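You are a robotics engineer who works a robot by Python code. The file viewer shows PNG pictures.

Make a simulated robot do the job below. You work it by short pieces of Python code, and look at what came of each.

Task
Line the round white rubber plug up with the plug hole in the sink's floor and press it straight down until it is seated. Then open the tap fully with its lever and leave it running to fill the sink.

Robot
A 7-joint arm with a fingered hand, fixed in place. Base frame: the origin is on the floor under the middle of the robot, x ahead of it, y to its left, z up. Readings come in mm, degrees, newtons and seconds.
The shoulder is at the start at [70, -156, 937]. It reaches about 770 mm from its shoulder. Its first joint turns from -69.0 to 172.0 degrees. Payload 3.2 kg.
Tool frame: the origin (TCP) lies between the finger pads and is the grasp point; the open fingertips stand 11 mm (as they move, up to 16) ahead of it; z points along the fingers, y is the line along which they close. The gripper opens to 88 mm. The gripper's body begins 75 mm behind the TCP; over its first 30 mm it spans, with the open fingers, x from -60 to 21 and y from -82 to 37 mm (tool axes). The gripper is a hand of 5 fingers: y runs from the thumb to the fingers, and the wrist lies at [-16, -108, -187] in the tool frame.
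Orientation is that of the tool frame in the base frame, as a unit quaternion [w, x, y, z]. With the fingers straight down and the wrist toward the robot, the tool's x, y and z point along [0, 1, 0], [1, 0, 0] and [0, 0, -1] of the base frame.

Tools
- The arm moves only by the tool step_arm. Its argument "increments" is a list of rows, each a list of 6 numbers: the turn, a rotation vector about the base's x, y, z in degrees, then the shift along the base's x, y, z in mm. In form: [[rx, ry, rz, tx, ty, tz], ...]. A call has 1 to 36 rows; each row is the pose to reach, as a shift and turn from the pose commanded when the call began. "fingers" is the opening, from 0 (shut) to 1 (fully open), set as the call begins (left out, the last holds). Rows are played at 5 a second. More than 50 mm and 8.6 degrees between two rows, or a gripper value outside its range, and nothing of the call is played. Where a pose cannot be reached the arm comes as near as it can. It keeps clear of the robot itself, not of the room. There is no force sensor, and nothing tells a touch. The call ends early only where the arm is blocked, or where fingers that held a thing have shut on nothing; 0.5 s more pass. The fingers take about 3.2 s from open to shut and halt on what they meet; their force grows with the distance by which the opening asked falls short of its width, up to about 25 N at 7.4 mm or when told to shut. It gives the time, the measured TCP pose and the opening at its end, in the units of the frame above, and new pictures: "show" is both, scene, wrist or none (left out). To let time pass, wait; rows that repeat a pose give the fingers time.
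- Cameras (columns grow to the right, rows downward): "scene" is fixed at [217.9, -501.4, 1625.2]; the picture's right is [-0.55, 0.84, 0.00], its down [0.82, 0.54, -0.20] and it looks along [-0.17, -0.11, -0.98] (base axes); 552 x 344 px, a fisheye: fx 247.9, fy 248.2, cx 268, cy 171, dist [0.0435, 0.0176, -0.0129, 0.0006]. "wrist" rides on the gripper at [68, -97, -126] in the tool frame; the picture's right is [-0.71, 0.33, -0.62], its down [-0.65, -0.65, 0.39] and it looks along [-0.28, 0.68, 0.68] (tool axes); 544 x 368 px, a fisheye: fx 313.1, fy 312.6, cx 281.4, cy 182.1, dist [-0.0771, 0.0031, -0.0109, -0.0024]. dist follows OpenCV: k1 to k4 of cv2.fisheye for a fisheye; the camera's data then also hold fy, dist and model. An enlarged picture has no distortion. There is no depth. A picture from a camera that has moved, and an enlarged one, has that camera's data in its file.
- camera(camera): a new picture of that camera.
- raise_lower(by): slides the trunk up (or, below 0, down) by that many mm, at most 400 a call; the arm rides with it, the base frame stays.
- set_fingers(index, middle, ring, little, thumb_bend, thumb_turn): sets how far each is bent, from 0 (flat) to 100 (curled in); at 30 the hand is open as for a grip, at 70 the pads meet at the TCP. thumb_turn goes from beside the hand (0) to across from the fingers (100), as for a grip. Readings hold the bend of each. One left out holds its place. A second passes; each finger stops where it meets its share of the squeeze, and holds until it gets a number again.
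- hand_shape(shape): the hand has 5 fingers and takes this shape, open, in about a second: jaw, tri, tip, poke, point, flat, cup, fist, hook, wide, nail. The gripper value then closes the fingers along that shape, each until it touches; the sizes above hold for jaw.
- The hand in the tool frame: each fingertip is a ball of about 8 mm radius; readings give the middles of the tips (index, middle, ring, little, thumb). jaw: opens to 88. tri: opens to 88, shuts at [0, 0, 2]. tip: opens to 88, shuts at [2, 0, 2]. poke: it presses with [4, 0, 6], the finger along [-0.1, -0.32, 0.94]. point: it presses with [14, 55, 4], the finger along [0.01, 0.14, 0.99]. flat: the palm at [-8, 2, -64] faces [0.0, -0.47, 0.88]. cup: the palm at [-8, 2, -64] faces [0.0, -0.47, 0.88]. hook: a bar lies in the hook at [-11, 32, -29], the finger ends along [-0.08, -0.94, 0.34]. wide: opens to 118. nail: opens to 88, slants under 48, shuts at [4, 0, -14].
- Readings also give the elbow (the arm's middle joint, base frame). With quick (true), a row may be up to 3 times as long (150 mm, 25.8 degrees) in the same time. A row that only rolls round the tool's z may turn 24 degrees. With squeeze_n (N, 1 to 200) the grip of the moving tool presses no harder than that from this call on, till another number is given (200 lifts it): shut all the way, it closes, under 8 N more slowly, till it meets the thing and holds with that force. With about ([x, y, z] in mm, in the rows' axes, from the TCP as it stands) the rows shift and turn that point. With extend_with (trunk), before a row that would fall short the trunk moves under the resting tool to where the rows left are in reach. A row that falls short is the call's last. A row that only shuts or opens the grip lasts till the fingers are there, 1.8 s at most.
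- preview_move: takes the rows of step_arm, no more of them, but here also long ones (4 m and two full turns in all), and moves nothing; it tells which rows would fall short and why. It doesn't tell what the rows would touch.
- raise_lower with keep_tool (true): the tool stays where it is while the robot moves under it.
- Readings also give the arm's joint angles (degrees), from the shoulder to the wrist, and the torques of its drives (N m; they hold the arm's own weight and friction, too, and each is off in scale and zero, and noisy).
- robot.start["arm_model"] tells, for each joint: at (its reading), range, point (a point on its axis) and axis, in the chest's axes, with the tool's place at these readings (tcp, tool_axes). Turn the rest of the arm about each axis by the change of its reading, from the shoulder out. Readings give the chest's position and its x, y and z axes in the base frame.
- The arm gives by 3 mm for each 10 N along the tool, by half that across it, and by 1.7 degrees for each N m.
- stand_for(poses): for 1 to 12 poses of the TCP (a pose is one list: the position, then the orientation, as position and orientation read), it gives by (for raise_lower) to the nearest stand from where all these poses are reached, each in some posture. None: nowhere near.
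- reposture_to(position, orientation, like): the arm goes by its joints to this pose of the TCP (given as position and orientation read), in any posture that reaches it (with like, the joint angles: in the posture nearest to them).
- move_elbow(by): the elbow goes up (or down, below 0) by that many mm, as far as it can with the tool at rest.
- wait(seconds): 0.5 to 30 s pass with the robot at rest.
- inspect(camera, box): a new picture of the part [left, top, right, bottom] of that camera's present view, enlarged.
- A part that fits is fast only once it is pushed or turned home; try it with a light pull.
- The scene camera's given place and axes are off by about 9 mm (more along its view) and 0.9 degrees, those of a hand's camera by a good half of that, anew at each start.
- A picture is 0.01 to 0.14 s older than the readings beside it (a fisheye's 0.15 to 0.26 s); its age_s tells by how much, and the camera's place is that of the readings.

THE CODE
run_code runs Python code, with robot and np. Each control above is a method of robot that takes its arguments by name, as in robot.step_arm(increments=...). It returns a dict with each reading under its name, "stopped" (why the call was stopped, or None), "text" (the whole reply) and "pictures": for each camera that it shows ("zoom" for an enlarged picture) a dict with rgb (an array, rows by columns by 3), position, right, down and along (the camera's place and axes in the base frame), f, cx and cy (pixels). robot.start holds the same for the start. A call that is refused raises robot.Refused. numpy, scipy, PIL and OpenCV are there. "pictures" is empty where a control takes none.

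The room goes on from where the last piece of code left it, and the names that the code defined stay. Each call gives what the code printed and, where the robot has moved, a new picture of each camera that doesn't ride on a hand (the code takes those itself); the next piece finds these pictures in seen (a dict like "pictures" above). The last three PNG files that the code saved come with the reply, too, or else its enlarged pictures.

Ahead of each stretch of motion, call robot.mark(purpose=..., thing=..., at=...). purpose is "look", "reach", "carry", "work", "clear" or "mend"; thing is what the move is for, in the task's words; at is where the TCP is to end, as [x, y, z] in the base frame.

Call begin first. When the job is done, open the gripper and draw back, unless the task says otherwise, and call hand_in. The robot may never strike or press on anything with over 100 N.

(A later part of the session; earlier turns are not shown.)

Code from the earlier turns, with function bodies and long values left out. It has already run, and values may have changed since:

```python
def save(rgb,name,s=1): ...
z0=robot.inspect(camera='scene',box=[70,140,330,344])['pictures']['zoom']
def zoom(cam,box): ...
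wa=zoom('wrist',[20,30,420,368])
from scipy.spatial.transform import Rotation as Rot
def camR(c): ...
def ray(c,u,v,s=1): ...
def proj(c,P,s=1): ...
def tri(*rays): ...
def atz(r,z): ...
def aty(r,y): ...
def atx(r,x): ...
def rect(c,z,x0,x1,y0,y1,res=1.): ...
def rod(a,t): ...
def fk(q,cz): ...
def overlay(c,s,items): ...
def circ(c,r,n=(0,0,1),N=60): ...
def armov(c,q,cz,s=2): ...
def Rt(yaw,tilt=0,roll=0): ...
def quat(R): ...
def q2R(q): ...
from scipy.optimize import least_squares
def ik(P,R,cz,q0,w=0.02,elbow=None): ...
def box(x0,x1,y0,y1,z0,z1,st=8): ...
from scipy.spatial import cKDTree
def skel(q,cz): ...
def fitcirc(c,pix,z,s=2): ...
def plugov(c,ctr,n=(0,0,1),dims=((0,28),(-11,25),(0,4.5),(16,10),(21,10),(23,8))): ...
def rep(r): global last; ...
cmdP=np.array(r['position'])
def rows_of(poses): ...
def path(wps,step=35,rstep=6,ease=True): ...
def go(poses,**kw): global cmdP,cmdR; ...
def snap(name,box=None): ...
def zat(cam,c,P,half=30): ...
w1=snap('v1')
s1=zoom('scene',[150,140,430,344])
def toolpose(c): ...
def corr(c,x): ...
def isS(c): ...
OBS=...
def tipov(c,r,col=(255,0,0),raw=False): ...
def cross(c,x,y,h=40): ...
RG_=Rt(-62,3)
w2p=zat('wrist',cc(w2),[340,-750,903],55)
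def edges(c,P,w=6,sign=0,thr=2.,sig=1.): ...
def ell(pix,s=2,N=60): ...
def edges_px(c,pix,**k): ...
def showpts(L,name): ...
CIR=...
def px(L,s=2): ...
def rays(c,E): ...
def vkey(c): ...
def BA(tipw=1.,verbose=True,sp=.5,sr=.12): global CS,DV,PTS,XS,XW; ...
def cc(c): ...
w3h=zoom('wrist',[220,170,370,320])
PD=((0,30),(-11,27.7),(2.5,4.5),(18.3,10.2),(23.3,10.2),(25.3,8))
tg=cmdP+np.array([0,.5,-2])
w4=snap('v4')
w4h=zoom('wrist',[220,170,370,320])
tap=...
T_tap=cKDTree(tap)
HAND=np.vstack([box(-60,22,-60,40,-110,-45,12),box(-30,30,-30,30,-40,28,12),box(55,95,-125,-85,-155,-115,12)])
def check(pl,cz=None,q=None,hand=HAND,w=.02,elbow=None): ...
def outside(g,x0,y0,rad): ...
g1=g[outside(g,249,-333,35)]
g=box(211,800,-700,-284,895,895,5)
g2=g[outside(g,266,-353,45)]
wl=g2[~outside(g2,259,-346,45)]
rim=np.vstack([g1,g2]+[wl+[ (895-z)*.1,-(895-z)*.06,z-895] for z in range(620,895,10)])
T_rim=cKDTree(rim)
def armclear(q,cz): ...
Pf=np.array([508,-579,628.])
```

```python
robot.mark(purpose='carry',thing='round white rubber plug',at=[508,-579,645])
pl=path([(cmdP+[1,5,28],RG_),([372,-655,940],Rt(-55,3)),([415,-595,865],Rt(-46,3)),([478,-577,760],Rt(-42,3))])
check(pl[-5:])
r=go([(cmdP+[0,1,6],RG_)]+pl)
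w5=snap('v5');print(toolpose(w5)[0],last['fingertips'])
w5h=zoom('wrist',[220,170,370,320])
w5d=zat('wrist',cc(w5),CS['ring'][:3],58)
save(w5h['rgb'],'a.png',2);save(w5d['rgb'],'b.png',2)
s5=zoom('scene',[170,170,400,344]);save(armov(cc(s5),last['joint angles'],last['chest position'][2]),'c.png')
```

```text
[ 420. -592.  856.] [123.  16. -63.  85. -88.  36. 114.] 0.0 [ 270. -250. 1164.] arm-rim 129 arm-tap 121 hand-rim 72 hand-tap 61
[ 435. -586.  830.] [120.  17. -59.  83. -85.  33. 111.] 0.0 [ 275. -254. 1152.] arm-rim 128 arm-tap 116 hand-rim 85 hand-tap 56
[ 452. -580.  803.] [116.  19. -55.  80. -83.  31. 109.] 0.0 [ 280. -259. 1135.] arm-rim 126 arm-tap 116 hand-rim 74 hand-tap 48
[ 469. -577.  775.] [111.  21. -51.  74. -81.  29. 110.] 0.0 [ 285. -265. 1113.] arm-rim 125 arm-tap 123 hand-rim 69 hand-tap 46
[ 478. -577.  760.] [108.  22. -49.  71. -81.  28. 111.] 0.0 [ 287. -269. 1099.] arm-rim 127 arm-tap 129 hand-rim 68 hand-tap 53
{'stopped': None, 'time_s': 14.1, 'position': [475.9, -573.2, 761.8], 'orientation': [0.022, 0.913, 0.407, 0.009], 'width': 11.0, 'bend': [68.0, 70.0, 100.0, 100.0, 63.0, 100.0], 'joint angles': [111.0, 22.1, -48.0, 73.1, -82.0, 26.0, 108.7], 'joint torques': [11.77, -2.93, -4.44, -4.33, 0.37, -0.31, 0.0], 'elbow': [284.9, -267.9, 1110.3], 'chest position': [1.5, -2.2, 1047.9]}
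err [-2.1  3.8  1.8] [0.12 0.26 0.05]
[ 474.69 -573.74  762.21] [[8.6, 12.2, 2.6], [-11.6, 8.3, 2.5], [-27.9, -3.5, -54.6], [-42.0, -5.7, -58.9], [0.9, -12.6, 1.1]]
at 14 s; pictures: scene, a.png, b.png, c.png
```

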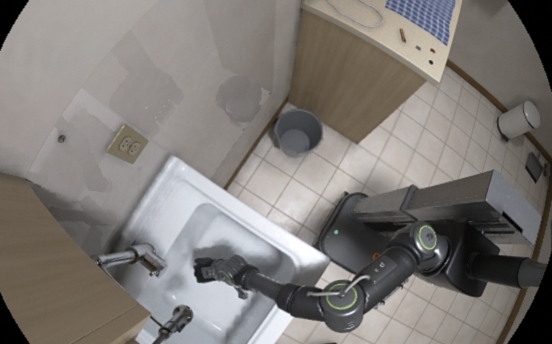

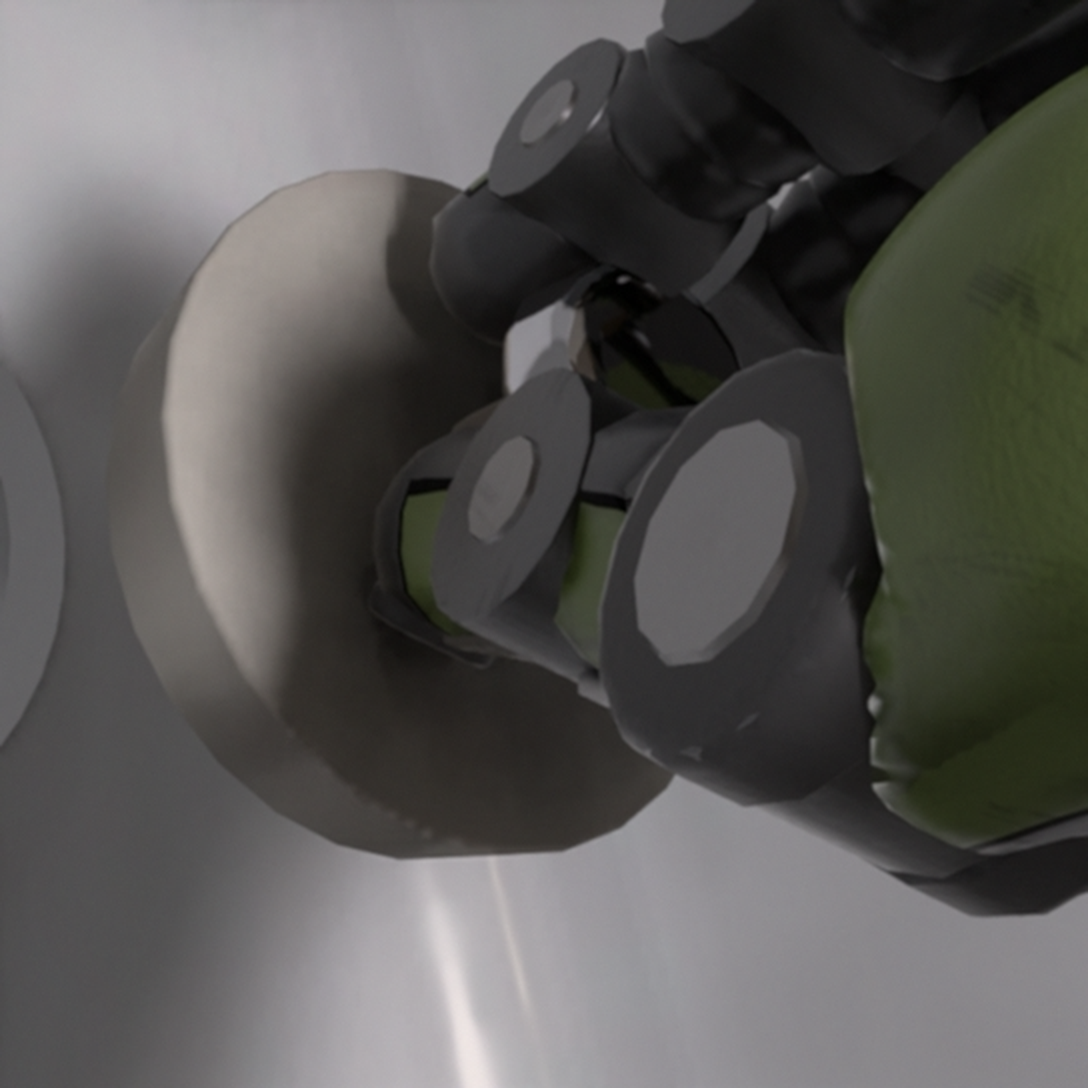

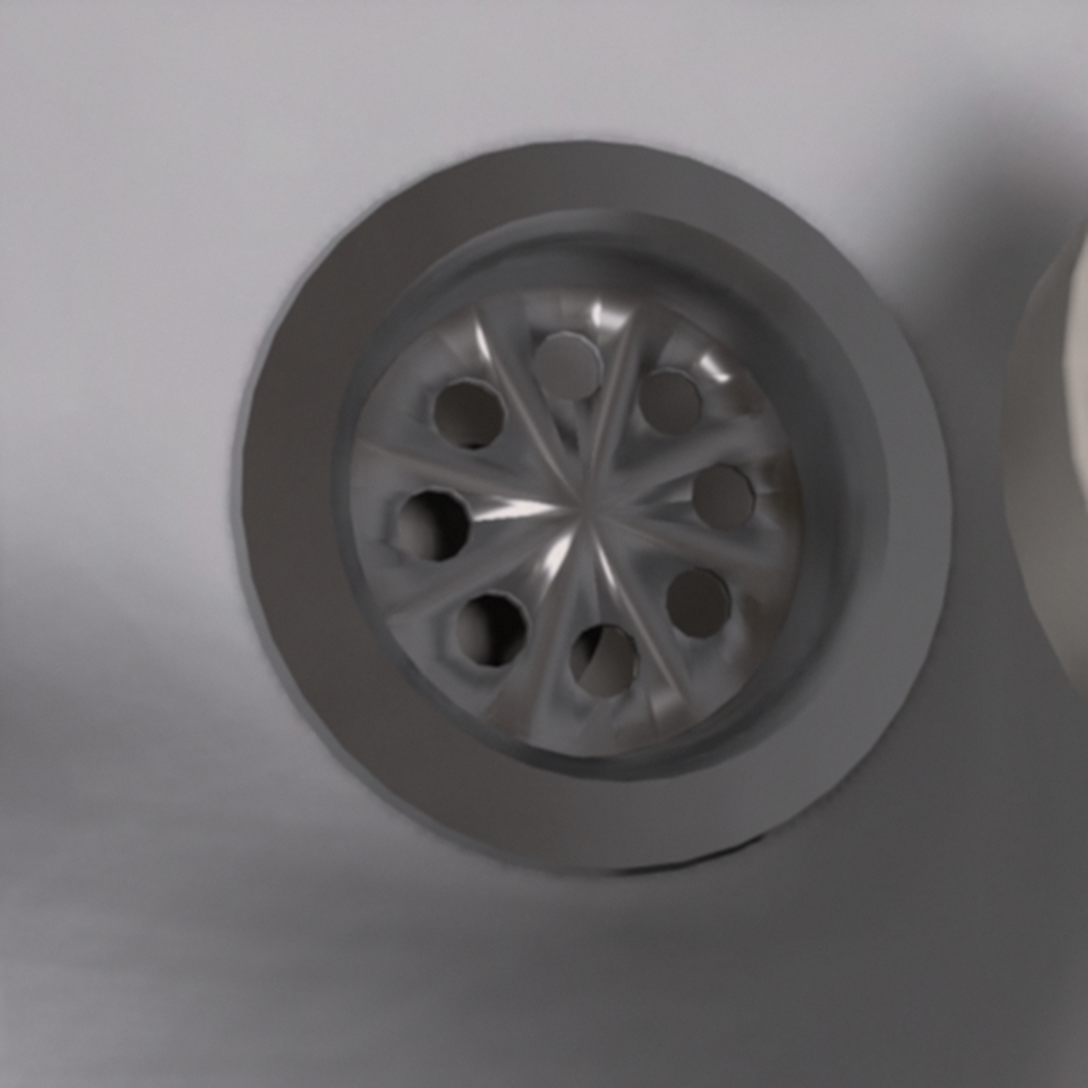

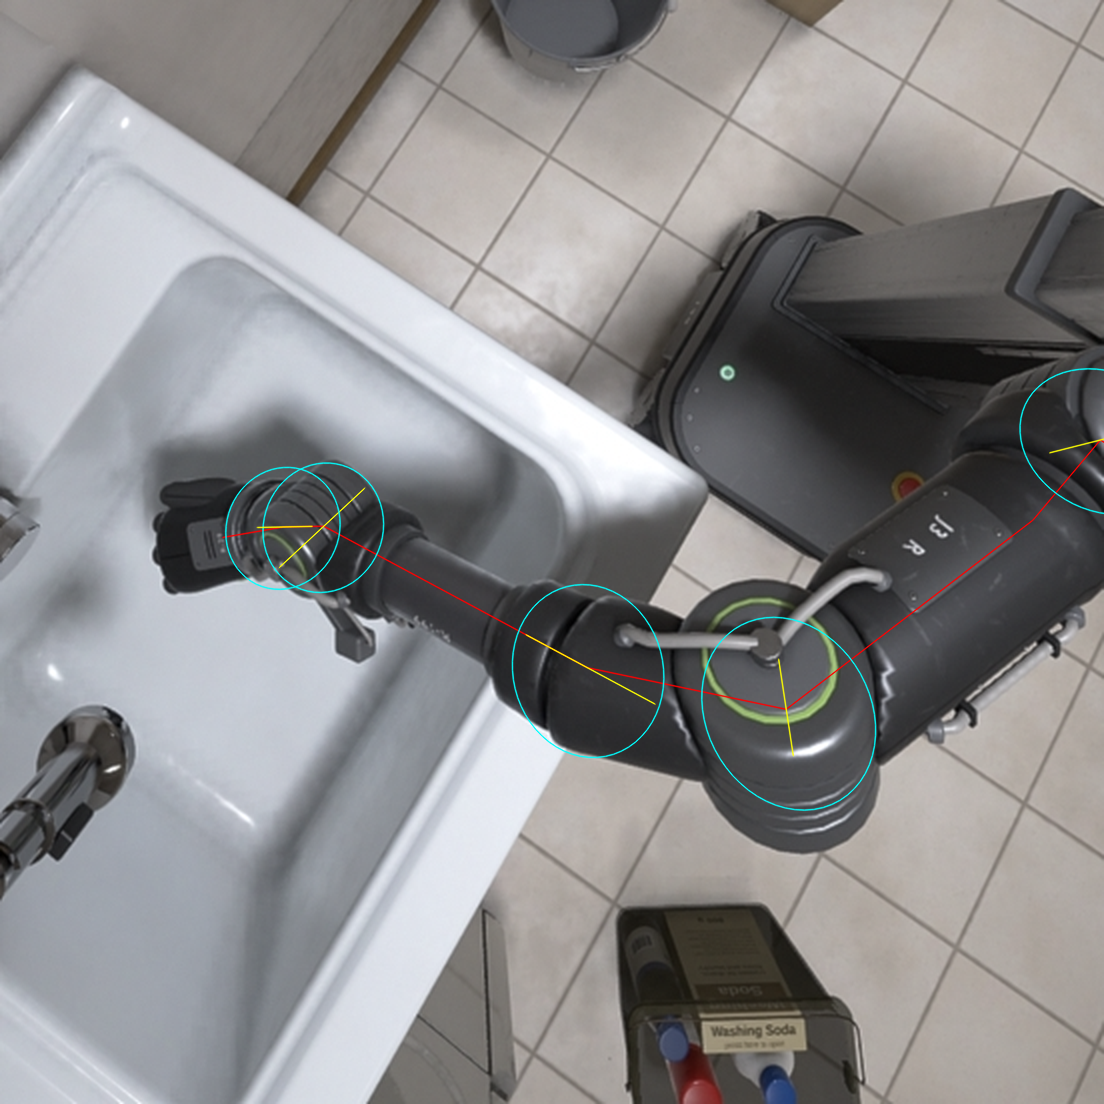

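```python
top3=[(330,170),(245,187),(160,250),(122,335),(107,440),(122,560),(172,690),(250,785),(345,845),(410,188)]
CIR['plug'].append((w3h,np.vstack([px(top3)]*4)))
ring5=[(590,141),(400,195),(280,325),(243,500),(300,700),(450,835),(610,869),(790,825),(915,680),(952,520),(900,330),(760,192)]
E5=edges_px(w5d,ring5,w=3,thr=1.5)
CIR['ring'].append((w5d,E5));OBS['strainer'].append((w5d,590,507))
BA(1,True)
def fitplug(c,top,bot,rt=None,rb=27.9,h=11.5,x0=None):
    rt=rt or CS['plug'][3];c2=corr(c,XW);Pt,Rr=toolpose(c)
    def rr(E):
        o,d=rays(c2,E);return Rr.T@(o-Pt),d@Rr
    def f(x):
        n=np.array([x[3],x[4],-1.]);n/=np.linalg.norm(n);out=[]
        for E,hh,r in((top,0,rt),(bot,-h,rb)):
            if len(E)==0: continue
            o,d=rr(E);k=x[:3]+n*hh;t=((k-o)@n)/(d@n);out.append(np.linalg.norm(o+d*t[:,None]-k,axis=1)-r)
        return np.concatenate(out)
    s=least_squares(f,[0,0,15,0,0],loss='soft_l1',f_scale=.3);n=np.array([s.x[3],s.x[4],-1.]);n/=np.linalg.norm(n)
    return s.x[:3],n,s.fun.std()
bot3=[(75,352),(47,450),(50,560),(85,678),(150,775),(230,840),(320,865)]
for h in (10,11,12,13,14): print(h,fitcirc(cc(w3h),bot3,CS['plug'][2]-h),fitcirc(cc(w2p),[(190,400),(168,520),(182,630),(230,738),(305,820),(395,872)],CS['plug'][2]-h))
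top5=[(380,169),(300,183),(232,222),(185,300),(163,410),(178,530),(225,650),(300,750),(400,820),(490,850),(570,848),(630,820),(672,780),(450,184)]
bot5=[(135,355),(108,460),(120,570),(165,685),(235,780),(320,838),(400,858)]
for c,t,b in ((w3h,top3,bot3),(w5h,top5,bot5)):
    for bb in (px(b),np.zeros((0,2))):
        k,n,e=fitplug(c,px(t),bb);print(k,n,e,'n base',toolpose(c)[1]@n)
k,n,e=fitplug(w5h,px(top5),px(bot5));Pt,Rr=toolpose(w5h)
save(overlay(corr(w5h,XW),2,plugov(w5h,Pt+Rr@k,Rr@n,dims=PD)+tipov(w5h,last,(0,255,255))),'b.png')
```

```text
strainer [ 507.1  -580.3   603.78] [0.4, 0.6, 1.0, 0.6, 0.8]
knob [ 339.55 -750.48  926.74] [1.1, 0.6, 2.5, 1.5]
lever [ 508.33 -677.98 1000.67] [2.6, 2.8, 0.0]
cap [ 506.9  -669.91  937.96] [0.7, 2.3, 0.2]
red [883.67 309.68 163.33] [0.1, 0.1]
sock1 [ 219.25 -844.67 1085.23] [0.5, 0.4]
sock2 [ 286.18 -841.35 1087.51] [0.2, 0.2]
t-1_-4 [-110.92 -751.19    0.  ] [0.1, 0.2]
t-1_-3 [-110.32 -522.59   -0.  ] [0.1, 0.2]
t1_0 [348.81 162.05  -0.  ] [0.1, 0.2]
t1_1 [349.3  390.83  -0.  ] [0.1, 0.1]
t2_0 [577.15 161.62  -0.01] [0.2, 0.2]
t2_1 [577.64 390.37  -0.01] [0.2, 0.2]
t2_2 [578.37 619.21  -0.01] [0.2, 0.2]
ring [ 507.05 -580.17  616.04   43.09] 60 0.2 0.09
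ring [ 507.05 -580.17  616.04   43.09] 60 -0.13 0.1
ring [ 507.05 -580.17  616.04   43.09] 60 -0.13 0.21
ring [ 507.05 -580.17  616.04   43.09] 41 0.16 0.23
ring [ 507.05 -580.17  616.04   43.09] 60 0.05 0.24
plug [ 339.51 -750.54  901.54   30.  ] 36 -0.15 0.3
plug [ 339.51 -750.54  901.54   30.  ] 55 0.07 0.17
plug [ 339.51 -750.54  901.54   30.  ] 50 0.07 0.22
plug [ 339.51 -750.54  901.54   30.  ] 56 -0.08 0.19
plug [ 339.51 -750.54  901.54   30.  ] 40 0.02 0.17
[[-0.17 -0.13 -0.28  0.07 -0.05  0.07]
 [-0.39 -0.18  1.15 -0.01  0.11 -0.05]
 [ 0.92  0.13 -0.77  0.02  0.06  0.  ]
 [-0.14 -0.1   0.18 -0.01 -0.04 -0.02]
 [-0.19  0.02 -0.14 -0.02 -0.05 -0.01]]
cost 103.06453401023404 XS [-3.26 -2.16 10.8  -0.22  0.25  0.35] XW [-7.59  3.21 10.07  0.01 -0.09 -0.22] tool [ 0.48  2.26 12.81] 
sd [0.46 0.53 1.37 0.14 0.11 0.14 0.93 1.37 1.54 0.56 1.24 1.39]
{'knob': array([ 339.55, -750.48,  926.74]), 'strainer': array([ 507.1 , -580.3 ,  603.78]), 'lever': array([ 508.33, -677.98, 1000.67]), 'cap': array([ 506.9 , -669.91,  937.96])} {'ring': array([ 507.05, -580.17,  616.04,   43.09]), 'plug': array([ 339.51, -750.54,  901.54,   30.  ])}
10 (array([ 339.82, -748.25,   27.42]), np.float64(0.13640091465556567)) (array([ 339.75, -748.29,   27.03]), np.float64(0.02966259759569528))
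11 (array([ 339.72, -749.12,   27.62]), np.float64(0.1374015101723788)) (array([ 339.69, -748.95,   27.17]), np.float64(0.029817811371283313))
12 (array([ 339.62, -749.98,   27.82]), np.float64(0.13840210568924705)) (array([ 339.64, -749.61,   27.31]), np.float64(0.02997302514687905))
13 (array([ 339.52, -750.84,   28.02]), np.float64(0.13940270120608728)) (array([ 339.58, -750.27,   27.45]), np.float64(0.030128238922496362))
14 (array([ 339.42, -751.71,   28.22]), np.float64(0.14040329672295443)) (array([ 339.53, -750.93,   27.59]), np.float64(0.030283452698080325))
[ 0.04 -2.17 18.06] [-0.05  0.06 -1.  ] 0.24351060540880048 n base [-0.04 -0.03  1.  ]
[-1.07 -0.13 20.46] [-0.03  0.03 -1.  ] 0.13543318236285035 n base [-0.04  0.01  1.  ]
[-3.23  0.39 14.34] [ 0.05  0.08 -1.  ] 0.18146249178287344 n base [0.05 0.02 1.  ]
[-3.65  0.97 14.75] [ 0.06  0.07 -1.  ] 0.10664126508394853 n base [0.06 0.04 1.  ]
at 14 s; pictures: b.png
```

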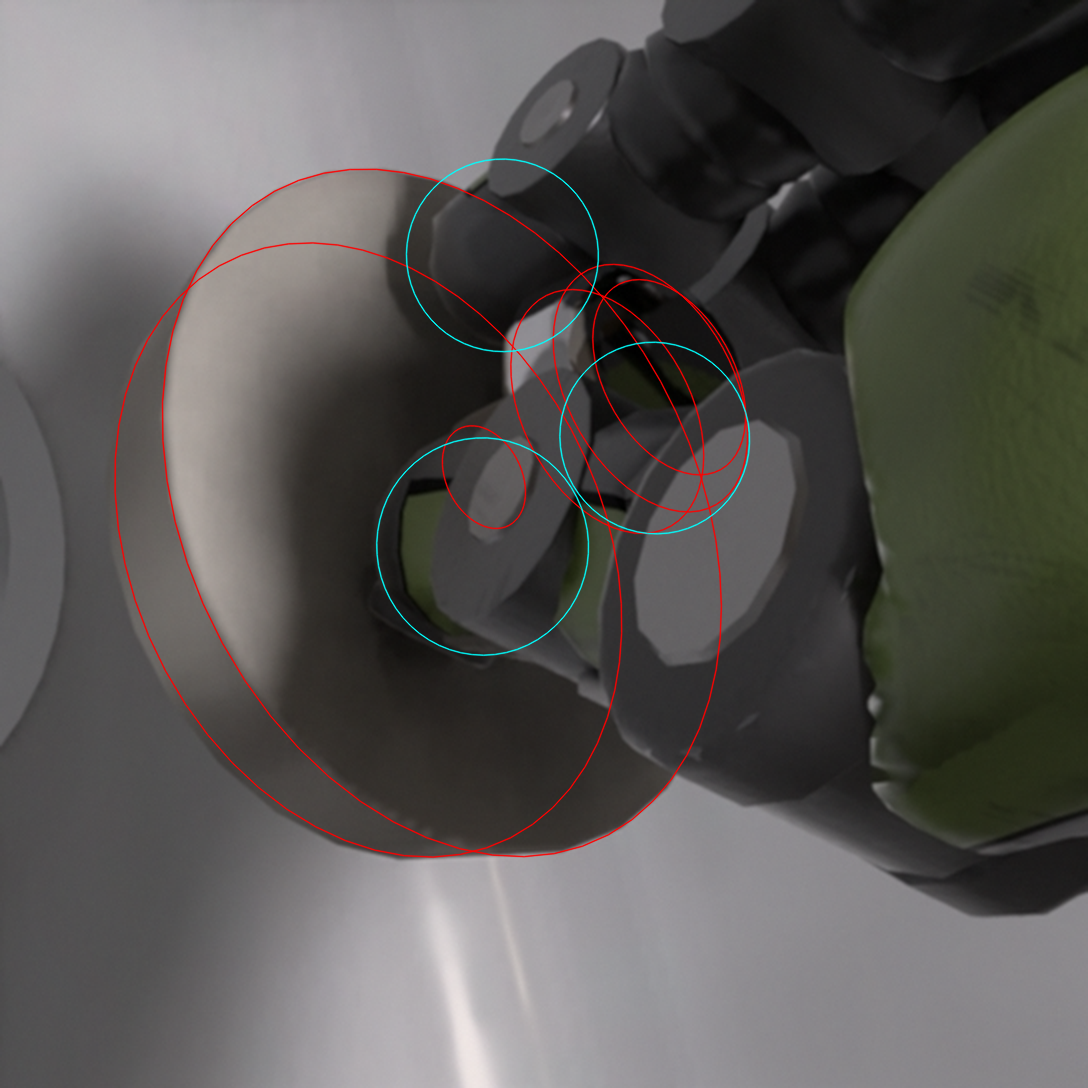

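```python
Pn,Rn=toolpose(w5);qn=np.array(last['joint angles']);czn=last['chest position'][2]
print(fk(qn,czn)[0],Pn,fk(qn,czn)[2][3],last['elbow'])
Pm=fk(qn,czn)[0];Rm=fk(qn,czn)[1]
RD=Rot.from_rotvec([.015,-.035,0]).as_matrix()@Rt(-42,3)
for q3 in (-48,-35,-25,-18,-10):
    def f(x):
        q=np.r_[x[:2],q3,x[2:]];p,Rq,_,_=fk(q,czn);return np.r_[p-Pm,200*Rot.from_matrix(Rq@Rm.T).as_rotvec()]
    s=least_squares(f,np.delete(qn,2));q=np.r_[s.x[:2],q3,s.x[2:]];print(q3,q,'dz',fk(q,czn)[2][3][2]-fk(qn,czn)[2][3][2])
    for dz in (-55,):
        qq=q.copy()
        for P in list(np.linspace(Pm+[0,0,dz],[508,-578,665],4))+[np.array([508,-578,z]) for z in (650,635,625)]:
            qq,e=ik(P,RD,czn+dz,qq)
            if P[2]<670: print('    ',dz,P,qq.round(),armclear(qq,czn+dz))
```

```text
[ 474.49 -573.33  763.63] [ 474.69 -573.74  762.21] [ 283.53 -269.57 1110.34] [284.9, -267.9, 1110.3]
-48 [111.   22.1 -48.   73.1 -82.   26.  108.7] dz 0.0
     -55 [ 508. -578.  665.] [ 98.  27. -43.  57. -83.  25. 117.] (np.float64(22.063712219178676), 6)
     -55 [ 508 -578  650] [ 95.  28. -41.  54. -82.  24. 117.] (np.float64(12.765700606025781), 6)
     -55 [ 508 -578  635] [ 92.  28. -40.  51. -81.  23. 117.] (np.float64(3.7185375995602072), 7)
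     -55 [ 508 -578  625] [ 89.  29. -39.  49. -81.  22. 118.] (np.float64(-3.975644819076436), 7)
-35 [ 122.69   33.83  -35.     73.1  -104.54   13.03  110.92] dz 25.13677784317565
     -55 [ 508. -578.  665.] [ 106.   36.  -28.   57. -104.   15.  119.] (np.float64(44.8276943709934), 6)
     -55 [ 508 -578  650] [ 102.   37.  -26.   54. -103.   15.  118.] (np.float64(35.97622391105644), 6)
     -55 [ 508 -578  635] [  98.   37.  -24.   51. -102.   14.  118.] (np.float64(27.469150538640065), 7)
     -55 [ 508 -578  625] [  95.   38.  -22.   49. -102.   14.  118.] (np.float64(20.000932524540673), 7)
-25 [ 131.11   45.12  -25.     73.12 -175.3     5.19  165.18] dz 28.432824516603887
     -55 [ 508. -578.  665.] [ 111.   47.  -12.   57. -161.    7.  155.] (np.float64(45.99167996005778), 6)
     -55 [ 508 -578  650] [ 107.   48.   -8.   54. -161.    7.  155.] (np.float64(35.75666103346258), 6)
     -55 [ 508 -578  635] [ 102.   49.   -4.   51. -161.    7.  154.] (np.float64(26.339463819460263), 6)
     -55 [ 508 -578  625] [  99.   49.   -2.   49. -160.    7.  153.] (np.float64(21.022639948756805), 6)
-18 [136.36  53.81 -18.    73.08 -62.52  -9.44  40.59] dz 20.53787496881796
     -55 [ 508. -578.  665.] [112.  58.   6.  57. -58. -11.  33.] (np.float64(25.364535621736188), 6)
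     -55 [ 508 -578  650] [107.  58.  10.  54. -56. -10.  32.] (np.float64(18.32794181121409), 6)
     -55 [ 508 -578  635] [101.  58.  15.  51. -55.  -9.  30.] (np.float64(8.462284912551482), 6)
     -55 [ 508 -578  625] [ 96.  58.  18.  49. -54.  -9.  28.] (np.float64(2.79747318074768), 6)
-10 [141.14  63.76 -10.    73.09 -85.63 -17.69  50.59] dz 2.6301229823511676
     -55 [ 508. -578.  665.] [111.  62.  14.  57. -71. -14.  40.] (np.float64(16.574115382208618), 6)
     -55 [ 508 -578  650] [105.  62.  17.  54. -69. -12.  38.] (np.float64(10.782527058036592), 6)
     -55 [ 508 -578  635] [ 99.  61.  21.  51. -66. -11.  36.] (np.float64(2.165668391094137), 7)
     -55 [ 508 -578  625] [ 95.  60.  25.  49. -65. -11.  34.] (np.float64(-3.014135705763401), 7)
at 14 s; pictures: none, as the robot has not moved
```

```python
r=robot.move_elbow(by=26);rep(r);print(r['text'][:300])
r=robot.raise_lower(by=-55);rep(r)
w6=snap('v6');print(toolpose(w6)[0],last['fingertips'])
w6h=zoom('wrist',[220,170,370,320]);save(w6h['rgb'],'a.png',2);save(w6['rgb'],'b.png',2.5)
print(armclear(np.array(last['joint angles']),last['chest position'][2]))
```

```text
{'stopped': None, 'time_s': 15.1, 'position': [476.3, -573.5, 762.0], 'orientation': [0.023, 0.913, 0.407, 0.009], 'width': 8.4, 'bend': [67.0, 70.0, 100.0, 100.0, 63.0, 100.0], 'joint angles': [120.5, 31.0, -37.8, 73.1, -98.2, 15.8, 109.0], 'joint torques': [10.49, -5.57, -2.74, -5.18, 0.23, -0.14, 0.07], 'elbow': [255.8, -300.2, 1132.3], 'chest position': [0.1, -1.1, 1046.0]}
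time_s: 15.1
position: [476.3, -573.5, 762.0]
orientation: [0.023, 0.913, 0.407, 0.009]
width: 8.4
shape: tri
bend: [67.0, 70.0, 100.0, 100.0, 63.0, 100.0]
fingertips: [[8.4, 10.9, 1.4], [-10.9, 8.1, 1.9], [-28.0, -4.3, -55.9], [-41.0, -4.1, -60.0], [0.2, -14.2, 1.2]]
joint angles: [120.5, 31.0, -37
{'stopped': None, 'time_s': 16.4, 'position': [476.8, -574.1, 706.3], 'orientation': [0.024, 0.913, 0.407, 0.008], 'width': 8.0, 'bend': [68.0, 70.0, 100.0, 100.0, 63.0, 100.0], 'joint angles': [120.5, 31.2, -37.6, 73.0, -98.9, 15.6, 109.4], 'joint torques': [10.49, -4.56, -2.28, -5.16, 0.25, -0.24, -0.01], 'elbow': [256.7, -299.7, 1075.0], 'chest position': [1.4, -2.9, 992.6]}
[ 476.63 -573.01  706.72] [[7.1, 10.0, 0.6], [-10.9, 8.1, 1.9], [-28.0, -4.3, -55.9], [-41.0, -4.1, -60.0], [-2.2, -13.5, 0.9]]
(np.float64(66.21032893294628), 2)
at 16 s; pictures: scene, a.png, b.png
```

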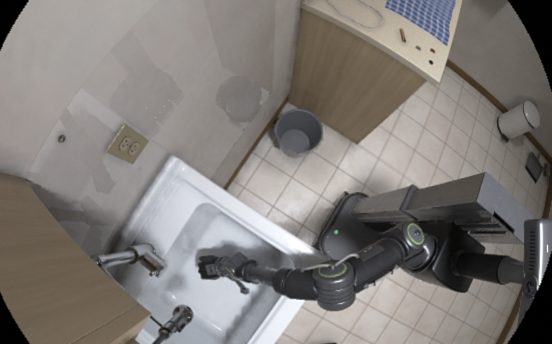

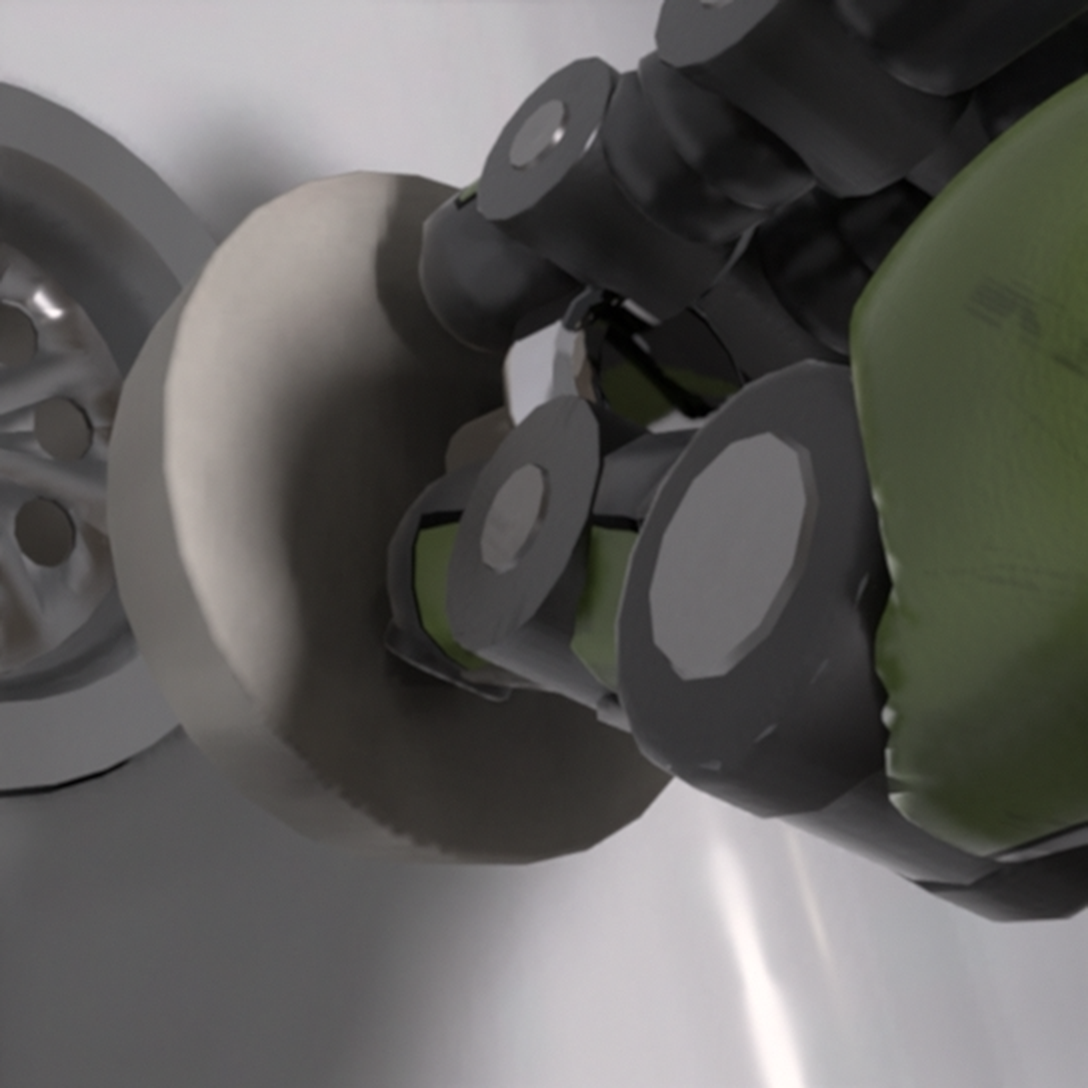

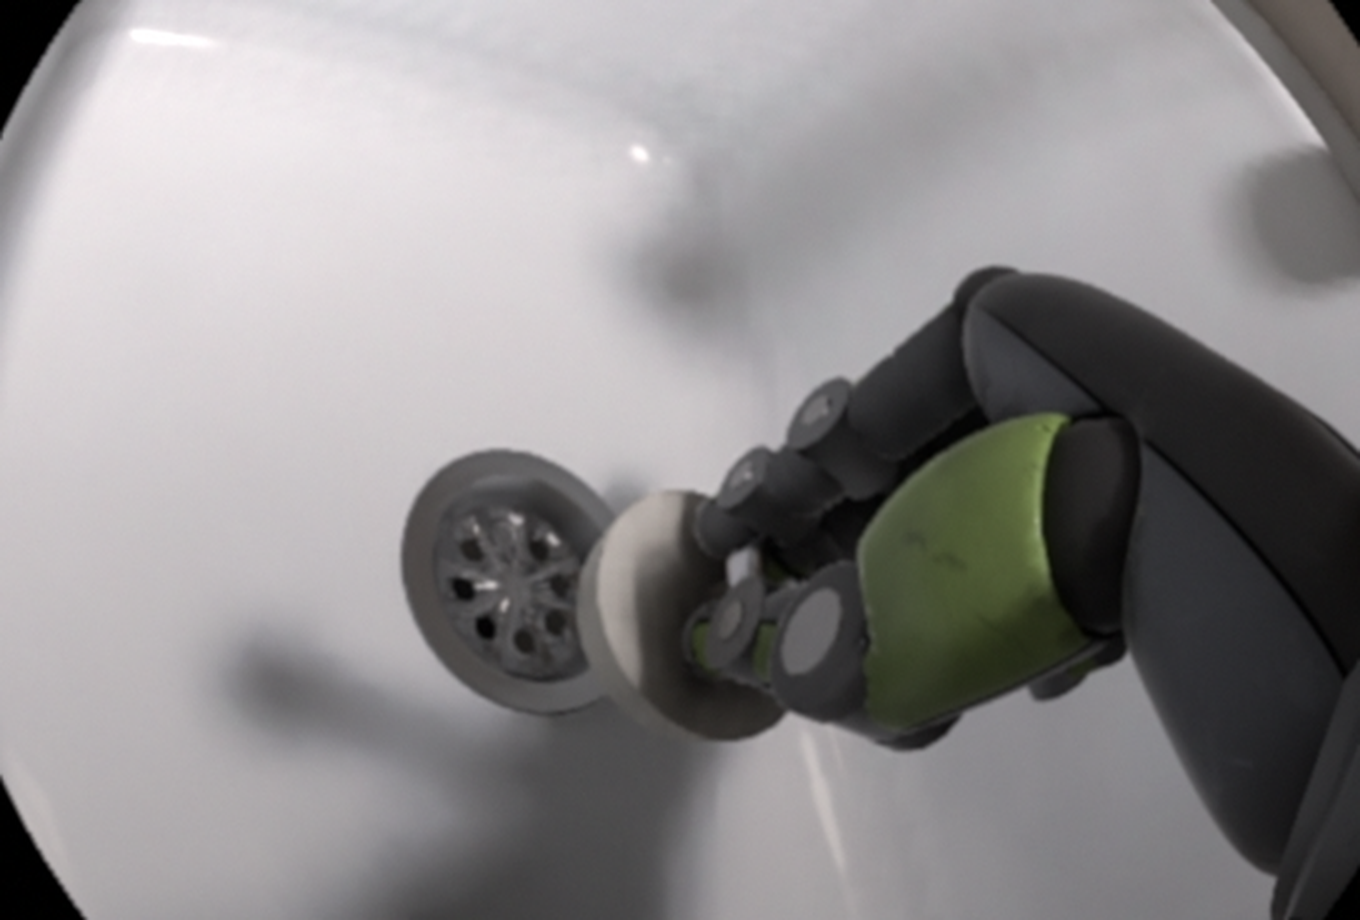

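```python
top6=[(370,171),(300,184),(235,222),(187,298),(164,420),(177,530),(220,650),(295,750),(400,832),(520,864),(590,850),(640,818),(672,779),(450,183)]
bot6=[(140,350),(108,480),(120,590),(165,700),(235,788),(320,845)]
k,n,e=fitplug(w6h,px(top6),px(bot6),h=13);Pt,Rr=toolpose(w6h);print(k,n,Rr@n,e)
cmdP=Pt.copy();cmdR=Rr.copy()
nb=Rr@n
RD=Rot.from_rotvec(0.8*np.cross(nb,[0,0,1])).as_matrix()@Rr
RD=Rot.from_euler('z',-1,degrees=True).as_matrix()@RD
kb=k-13*n
tg=CS['ring'][:3]+[0,0,11]-RD@kb;print(tg)
pl=path([(tg+[-6,1,20],RD),(tg,RD)],step=18)
qq=np.array(last['joint angles'])
for P,R in pl+[(tg-[0,0,28],RD)]:
    qq,e=ik(P,R,992.6,qq);print(P,qq.round(),armclear(qq,992.6))
r=go(pl)
w7=snap('v7');print(toolpose(w7)[0],last['fingertips'],armclear(np.array(last['joint angles']),last['chest position'][2]))
w7h=zoom('wrist',[180,165,350,335]);save(w7h['rgb'],'a.png',2)
s7=zoom('scene',[180,190,370,344]);save(s7['rgb'],'b.png',2)
```

```text
[-3.87  0.54 14.51] [ 0.05  0.05 -1.  ] [0.04 0.04 1.  ] 0.16979812933914762
[ 508.46 -576.84  654.65]
[ 482.94 -573.63  701.4 ] [ 117.   31.  -37.   70. -100.   17.  113.] (np.float64(69.93035080847699), 2)
[ 493.64 -574.75  689.65] [ 112.   32.  -36.   65. -100.   18.  117.] (np.float64(61.566298817505015), 6)
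[ 501.51 -575.71  676.74] [ 108.   32.  -34.   60. -100.   18.  120.] (np.float64(49.76107698868584), 6)
[ 506.75 -576.5   662.44] [ 103.   32.  -33.   56. -100.   19.  123.] (np.float64(36.96648142938305), 6)
[ 508.46 -576.84  654.65] [ 101.   33.  -32.   54. -100.   19.  124.] (np.float64(30.875357583520227), 6)
[ 508.46 -576.84  626.65] [ 94.  34. -29.  48. -99.  18. 124.] (np.float64(12.623457893967682), 7)
{'stopped': None, 'time_s': 18.5, 'position': [509.4, -579.4, 655.5], 'orientation': [0.015, 0.916, 0.4, 0.03], 'width': 8.0, 'bend': [68.0, 70.0, 100.0, 100.0, 63.0, 100.0], 'joint angles': [101.3, 32.8, -32.6, 54.8, -98.9, 18.6, 121.9], 'joint torques': [11.49, -1.82, -3.09, -4.97, 0.13, -0.27, 0.07], 'elbow': [269.4, -302.5, 1008.3], 'chest position': [1.6, -3.0, 992.6]}
err [ 0.94 -2.56  0.85] [-0.06 -0.17  0.23]
[ 507.42 -579.23  654.56] [[7.1, 10.0, 0.6], [-10.9, 8.1, 1.9], [-28.0, -4.3, -55.9], [-41.0, -4.1, -60.0], [-2.2, -13.5, 0.9]] (np.float64(33.36581292138946), 6)
at 19 s; pictures: scene, a.png, b.png
```

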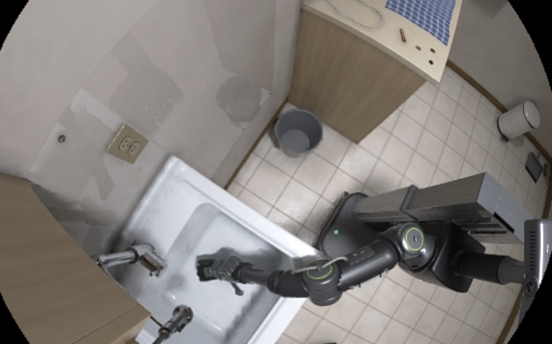

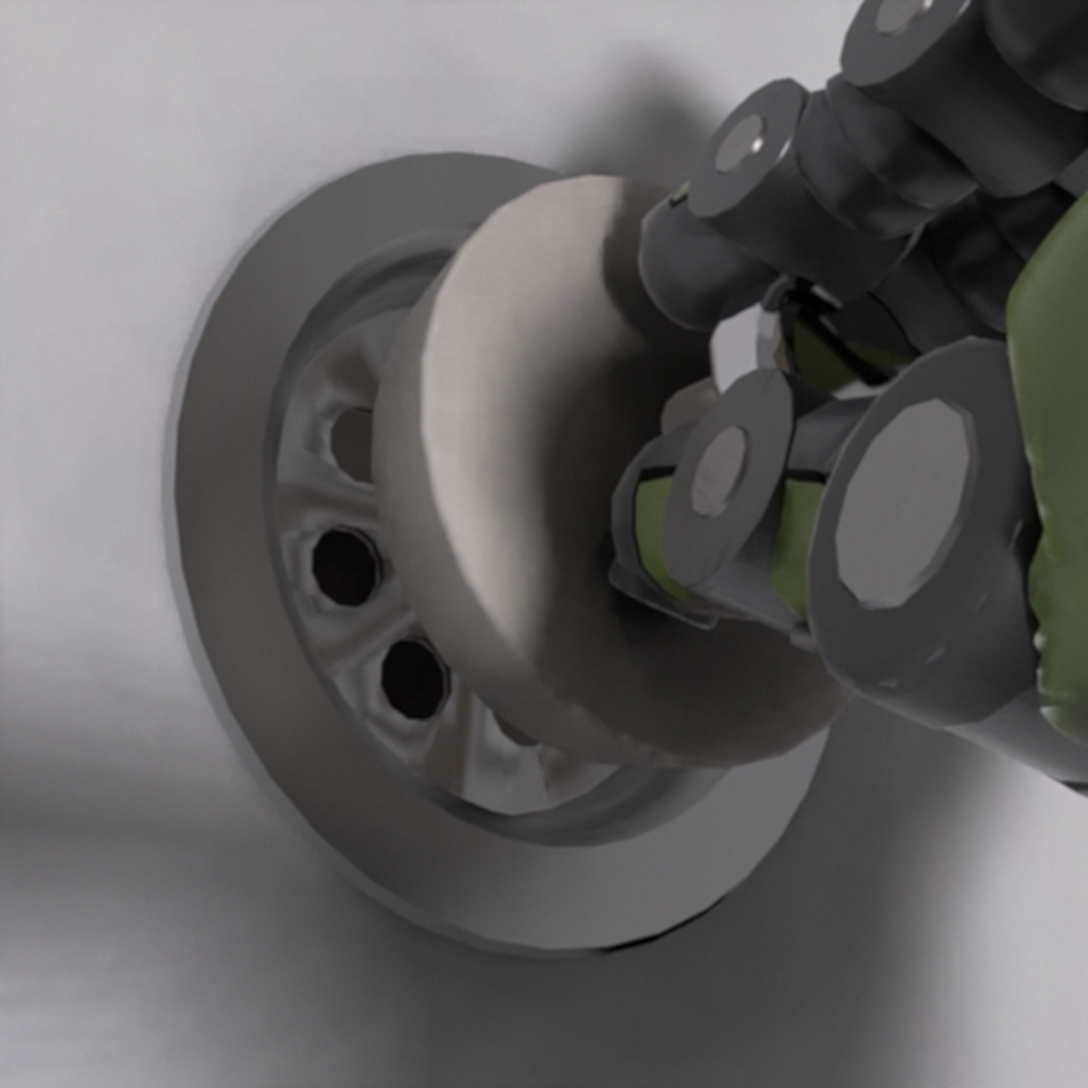

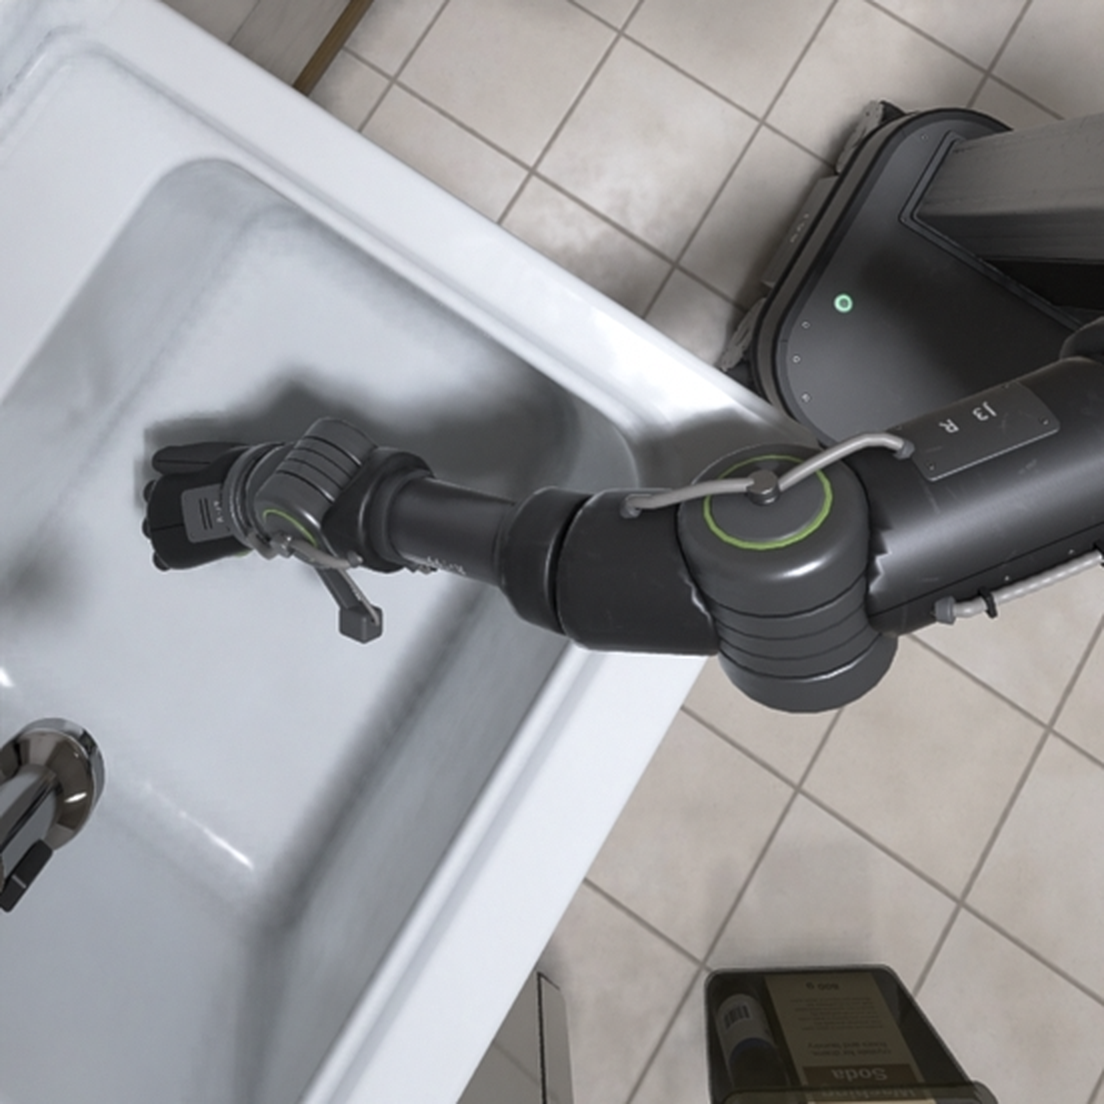

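```python
ring7=[(555,174),(450,152),(355,172),(275,220),(215,305),(182,410),(176,505),(202,640),(260,760),(345,860),(440,922),(550,948),(620,945),(722,897),(795,815),(828,735)]
top7=[(600,175),(530,190),(480,224),(438,295),(420,400),(435,500),(478,605),(545,688),(640,745),(725,766),(780,755),(825,728),(853,697),(665,186)]
bot7=[(400,335),(373,440),(382,540),(418,630),(480,700),(560,752)]
def measure(c,ring,top,bot):
    c2=corr(c,XW);zz=np.array([610,620]);rs=[fitcirc(c2,ring,z)[0] for z in zz];z=np.interp(-CS['ring'][3],[-rs[0][2],-rs[1][2]],zz)
    print('ring',fitcirc(c2,ring,z),z,'at616',fitcirc(c2,ring,616.04))
    Pt,Rr=toolpose(c)
    k,n,e=fitplug(c,px(top),px(bot) if len(bot) else [],h=13);print('plug top',Pt+Rr@k,'bottom',Pt+Rr@(k-13*n),Rr@n,e,k)
    return Pt+Rr@k,Rr@n
K,N=measure(w7h,ring7,top7,bot7)
in5=[(600,208),(470,240),(375,330),(331,480),(365,625),(470,735),(620,780),(770,735),(865,620),(889,510),(850,365),(740,248)]
print('inner',fitcirc(cc(w5d),in5,616.04))
st5=[(560,287),(680,312),(765,395),(804,520),(770,660),(690,730),(450,315)]
for z in (600,602,604,606,608): print(z,fitcirc(cc(w5d),st5,z))
D=CS['ring'][:3]
save(overlay(corr(w7h,XW),2,plugov(w7h,K,N,dims=((0,30),(-13,27.9),(18.3,10.2)))+[(circ(D,43.09),(0,255,0)),(circ(D,33.7),(0,255,0))]),'a.png')
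```

```text
ring (array([ 506.61, -582.83,   43.09]), np.float64(0.1338612897547046)) 616.4355306690462 at616 (array([ 506.69, -583.14,   43.2 ]), np.float64(0.1342146947376562))
plug top [ 506.24 -582.84  639.37] bottom [ 506.25 -583.05  626.37] [-0.    0.02  1.  ] 0.16559494349966555 [-4.11  0.85 15.08]
inner (array([ 507.15, -580.11,   33.97]), np.float64(0.10788247735404924))
600 (array([ 507.47, -581.85,   29.37]), np.float64(0.25065076744863446))
602 (array([ 507.01, -580.92,   29.15]), np.float64(0.24880010562111318))
604 (array([ 506.56, -579.99,   28.93]), np.float64(0.2469494437935773))
606 (array([ 506.11, -579.06,   28.72]), np.float64(0.24509878196603888))
608 (array([ 505.65, -578.13,   28.5 ]), np.float64(0.2432481201385162))
at 19 s; pictures: a.png
```

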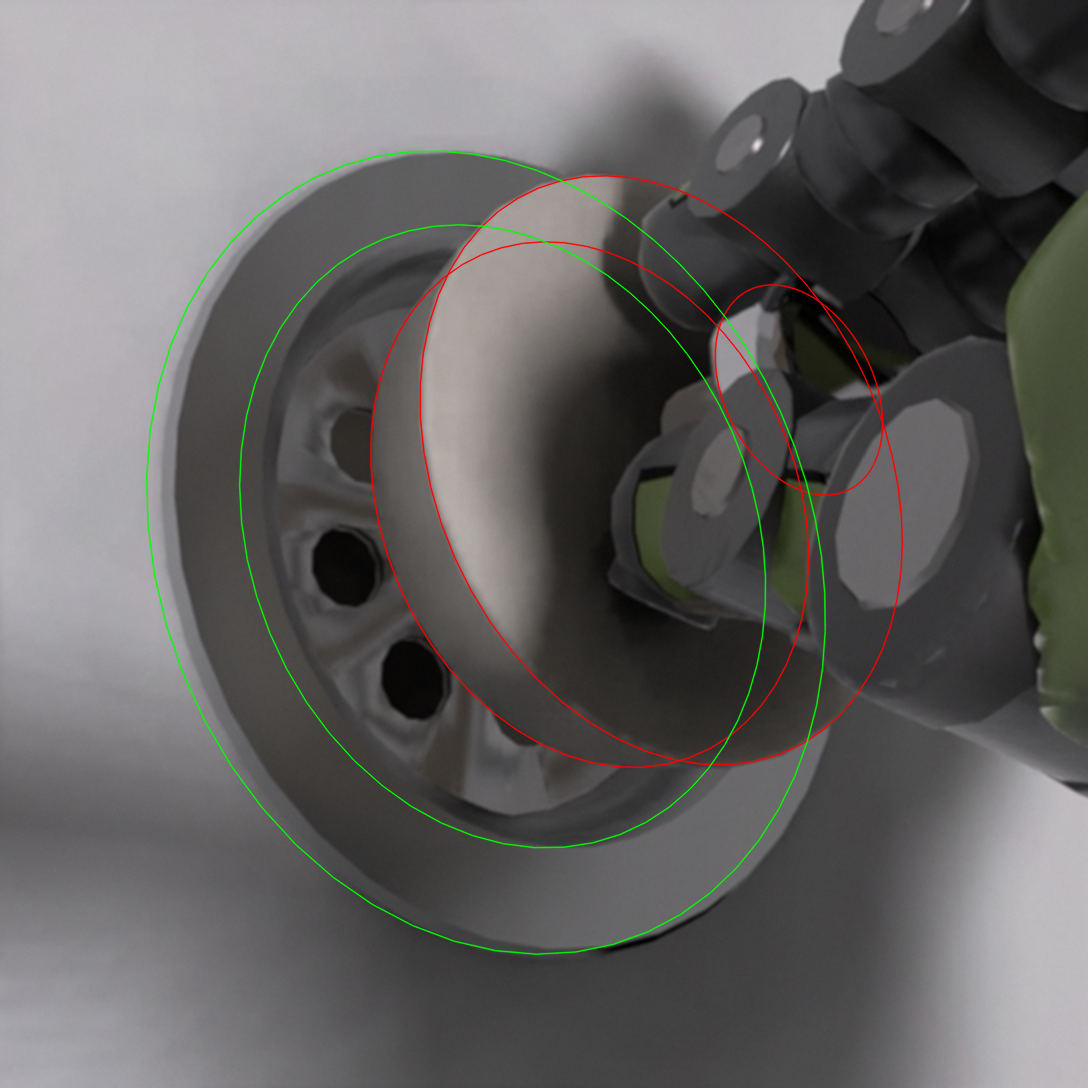

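```python
tau0=np.array(last['joint torques'])
def force(r,t0):
    p,R,pts,axs=fk(np.array(r['joint angles']),r['chest position'][2]);J=np.cross(axs,(p-pts)/1000)
    w=1/np.array([.8,.8,.5,.4,.15,.15,.08]);return -np.linalg.lstsq(J*w[:,None],(np.array(r['joint torques'])-t0)*w,rcond=None)[0]
PA=cmdP+[.4,.5,0]
robot.mark(purpose='work',thing='round white rubber plug',at=[508,-579,630])
r=go([(PA-[0,0,d],RD) for d in (4,9,14,18,21,24,26)])
print('F',force(r,tau0))
w8=snap('v8');print(toolpose(w8)[0],last['fingertips'],armclear(np.array(last['joint angles']),last['chest position'][2]))
w8h=zoom('wrist',[190,165,360,335]);save(w8h['rgb'],'a.png',2)
```

```text
{'stopped': None, 'time_s': 20.2, 'position': [508.3, -578.8, 632.3], 'orientation': [0.016, 0.917, 0.398, 0.03], 'width': 7.9, 'bend': [68.0, 70.0, 100.0, 100.0, 63.0, 100.0], 'joint angles': [94.5, 34.0, -30.0, 49.1, -97.5, 18.4, 122.9], 'joint torques': [9.75, -1.15, -2.69, -3.96, 0.0, -0.32, 0.04], 'elbow': [269.3, -309.4, 986.4], 'chest position': [-1.2, -1.8, 992.3]}
err [-0.56 -2.46  3.65] [-0.16 -0.21 -0.03]
F [-1.3   1.7   5.17]
[ 508.52 -578.76  632.  ] [[7.1, 10.0, 0.6], [-10.9, 8.1, 1.9], [-28.0, -4.3, -55.9], [-41.0, -4.1, -60.0], [-2.2, -13.5, 0.9]] (np.float64(16.254876247980278), 7)
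at 20 s; pictures: scene, a.png
```

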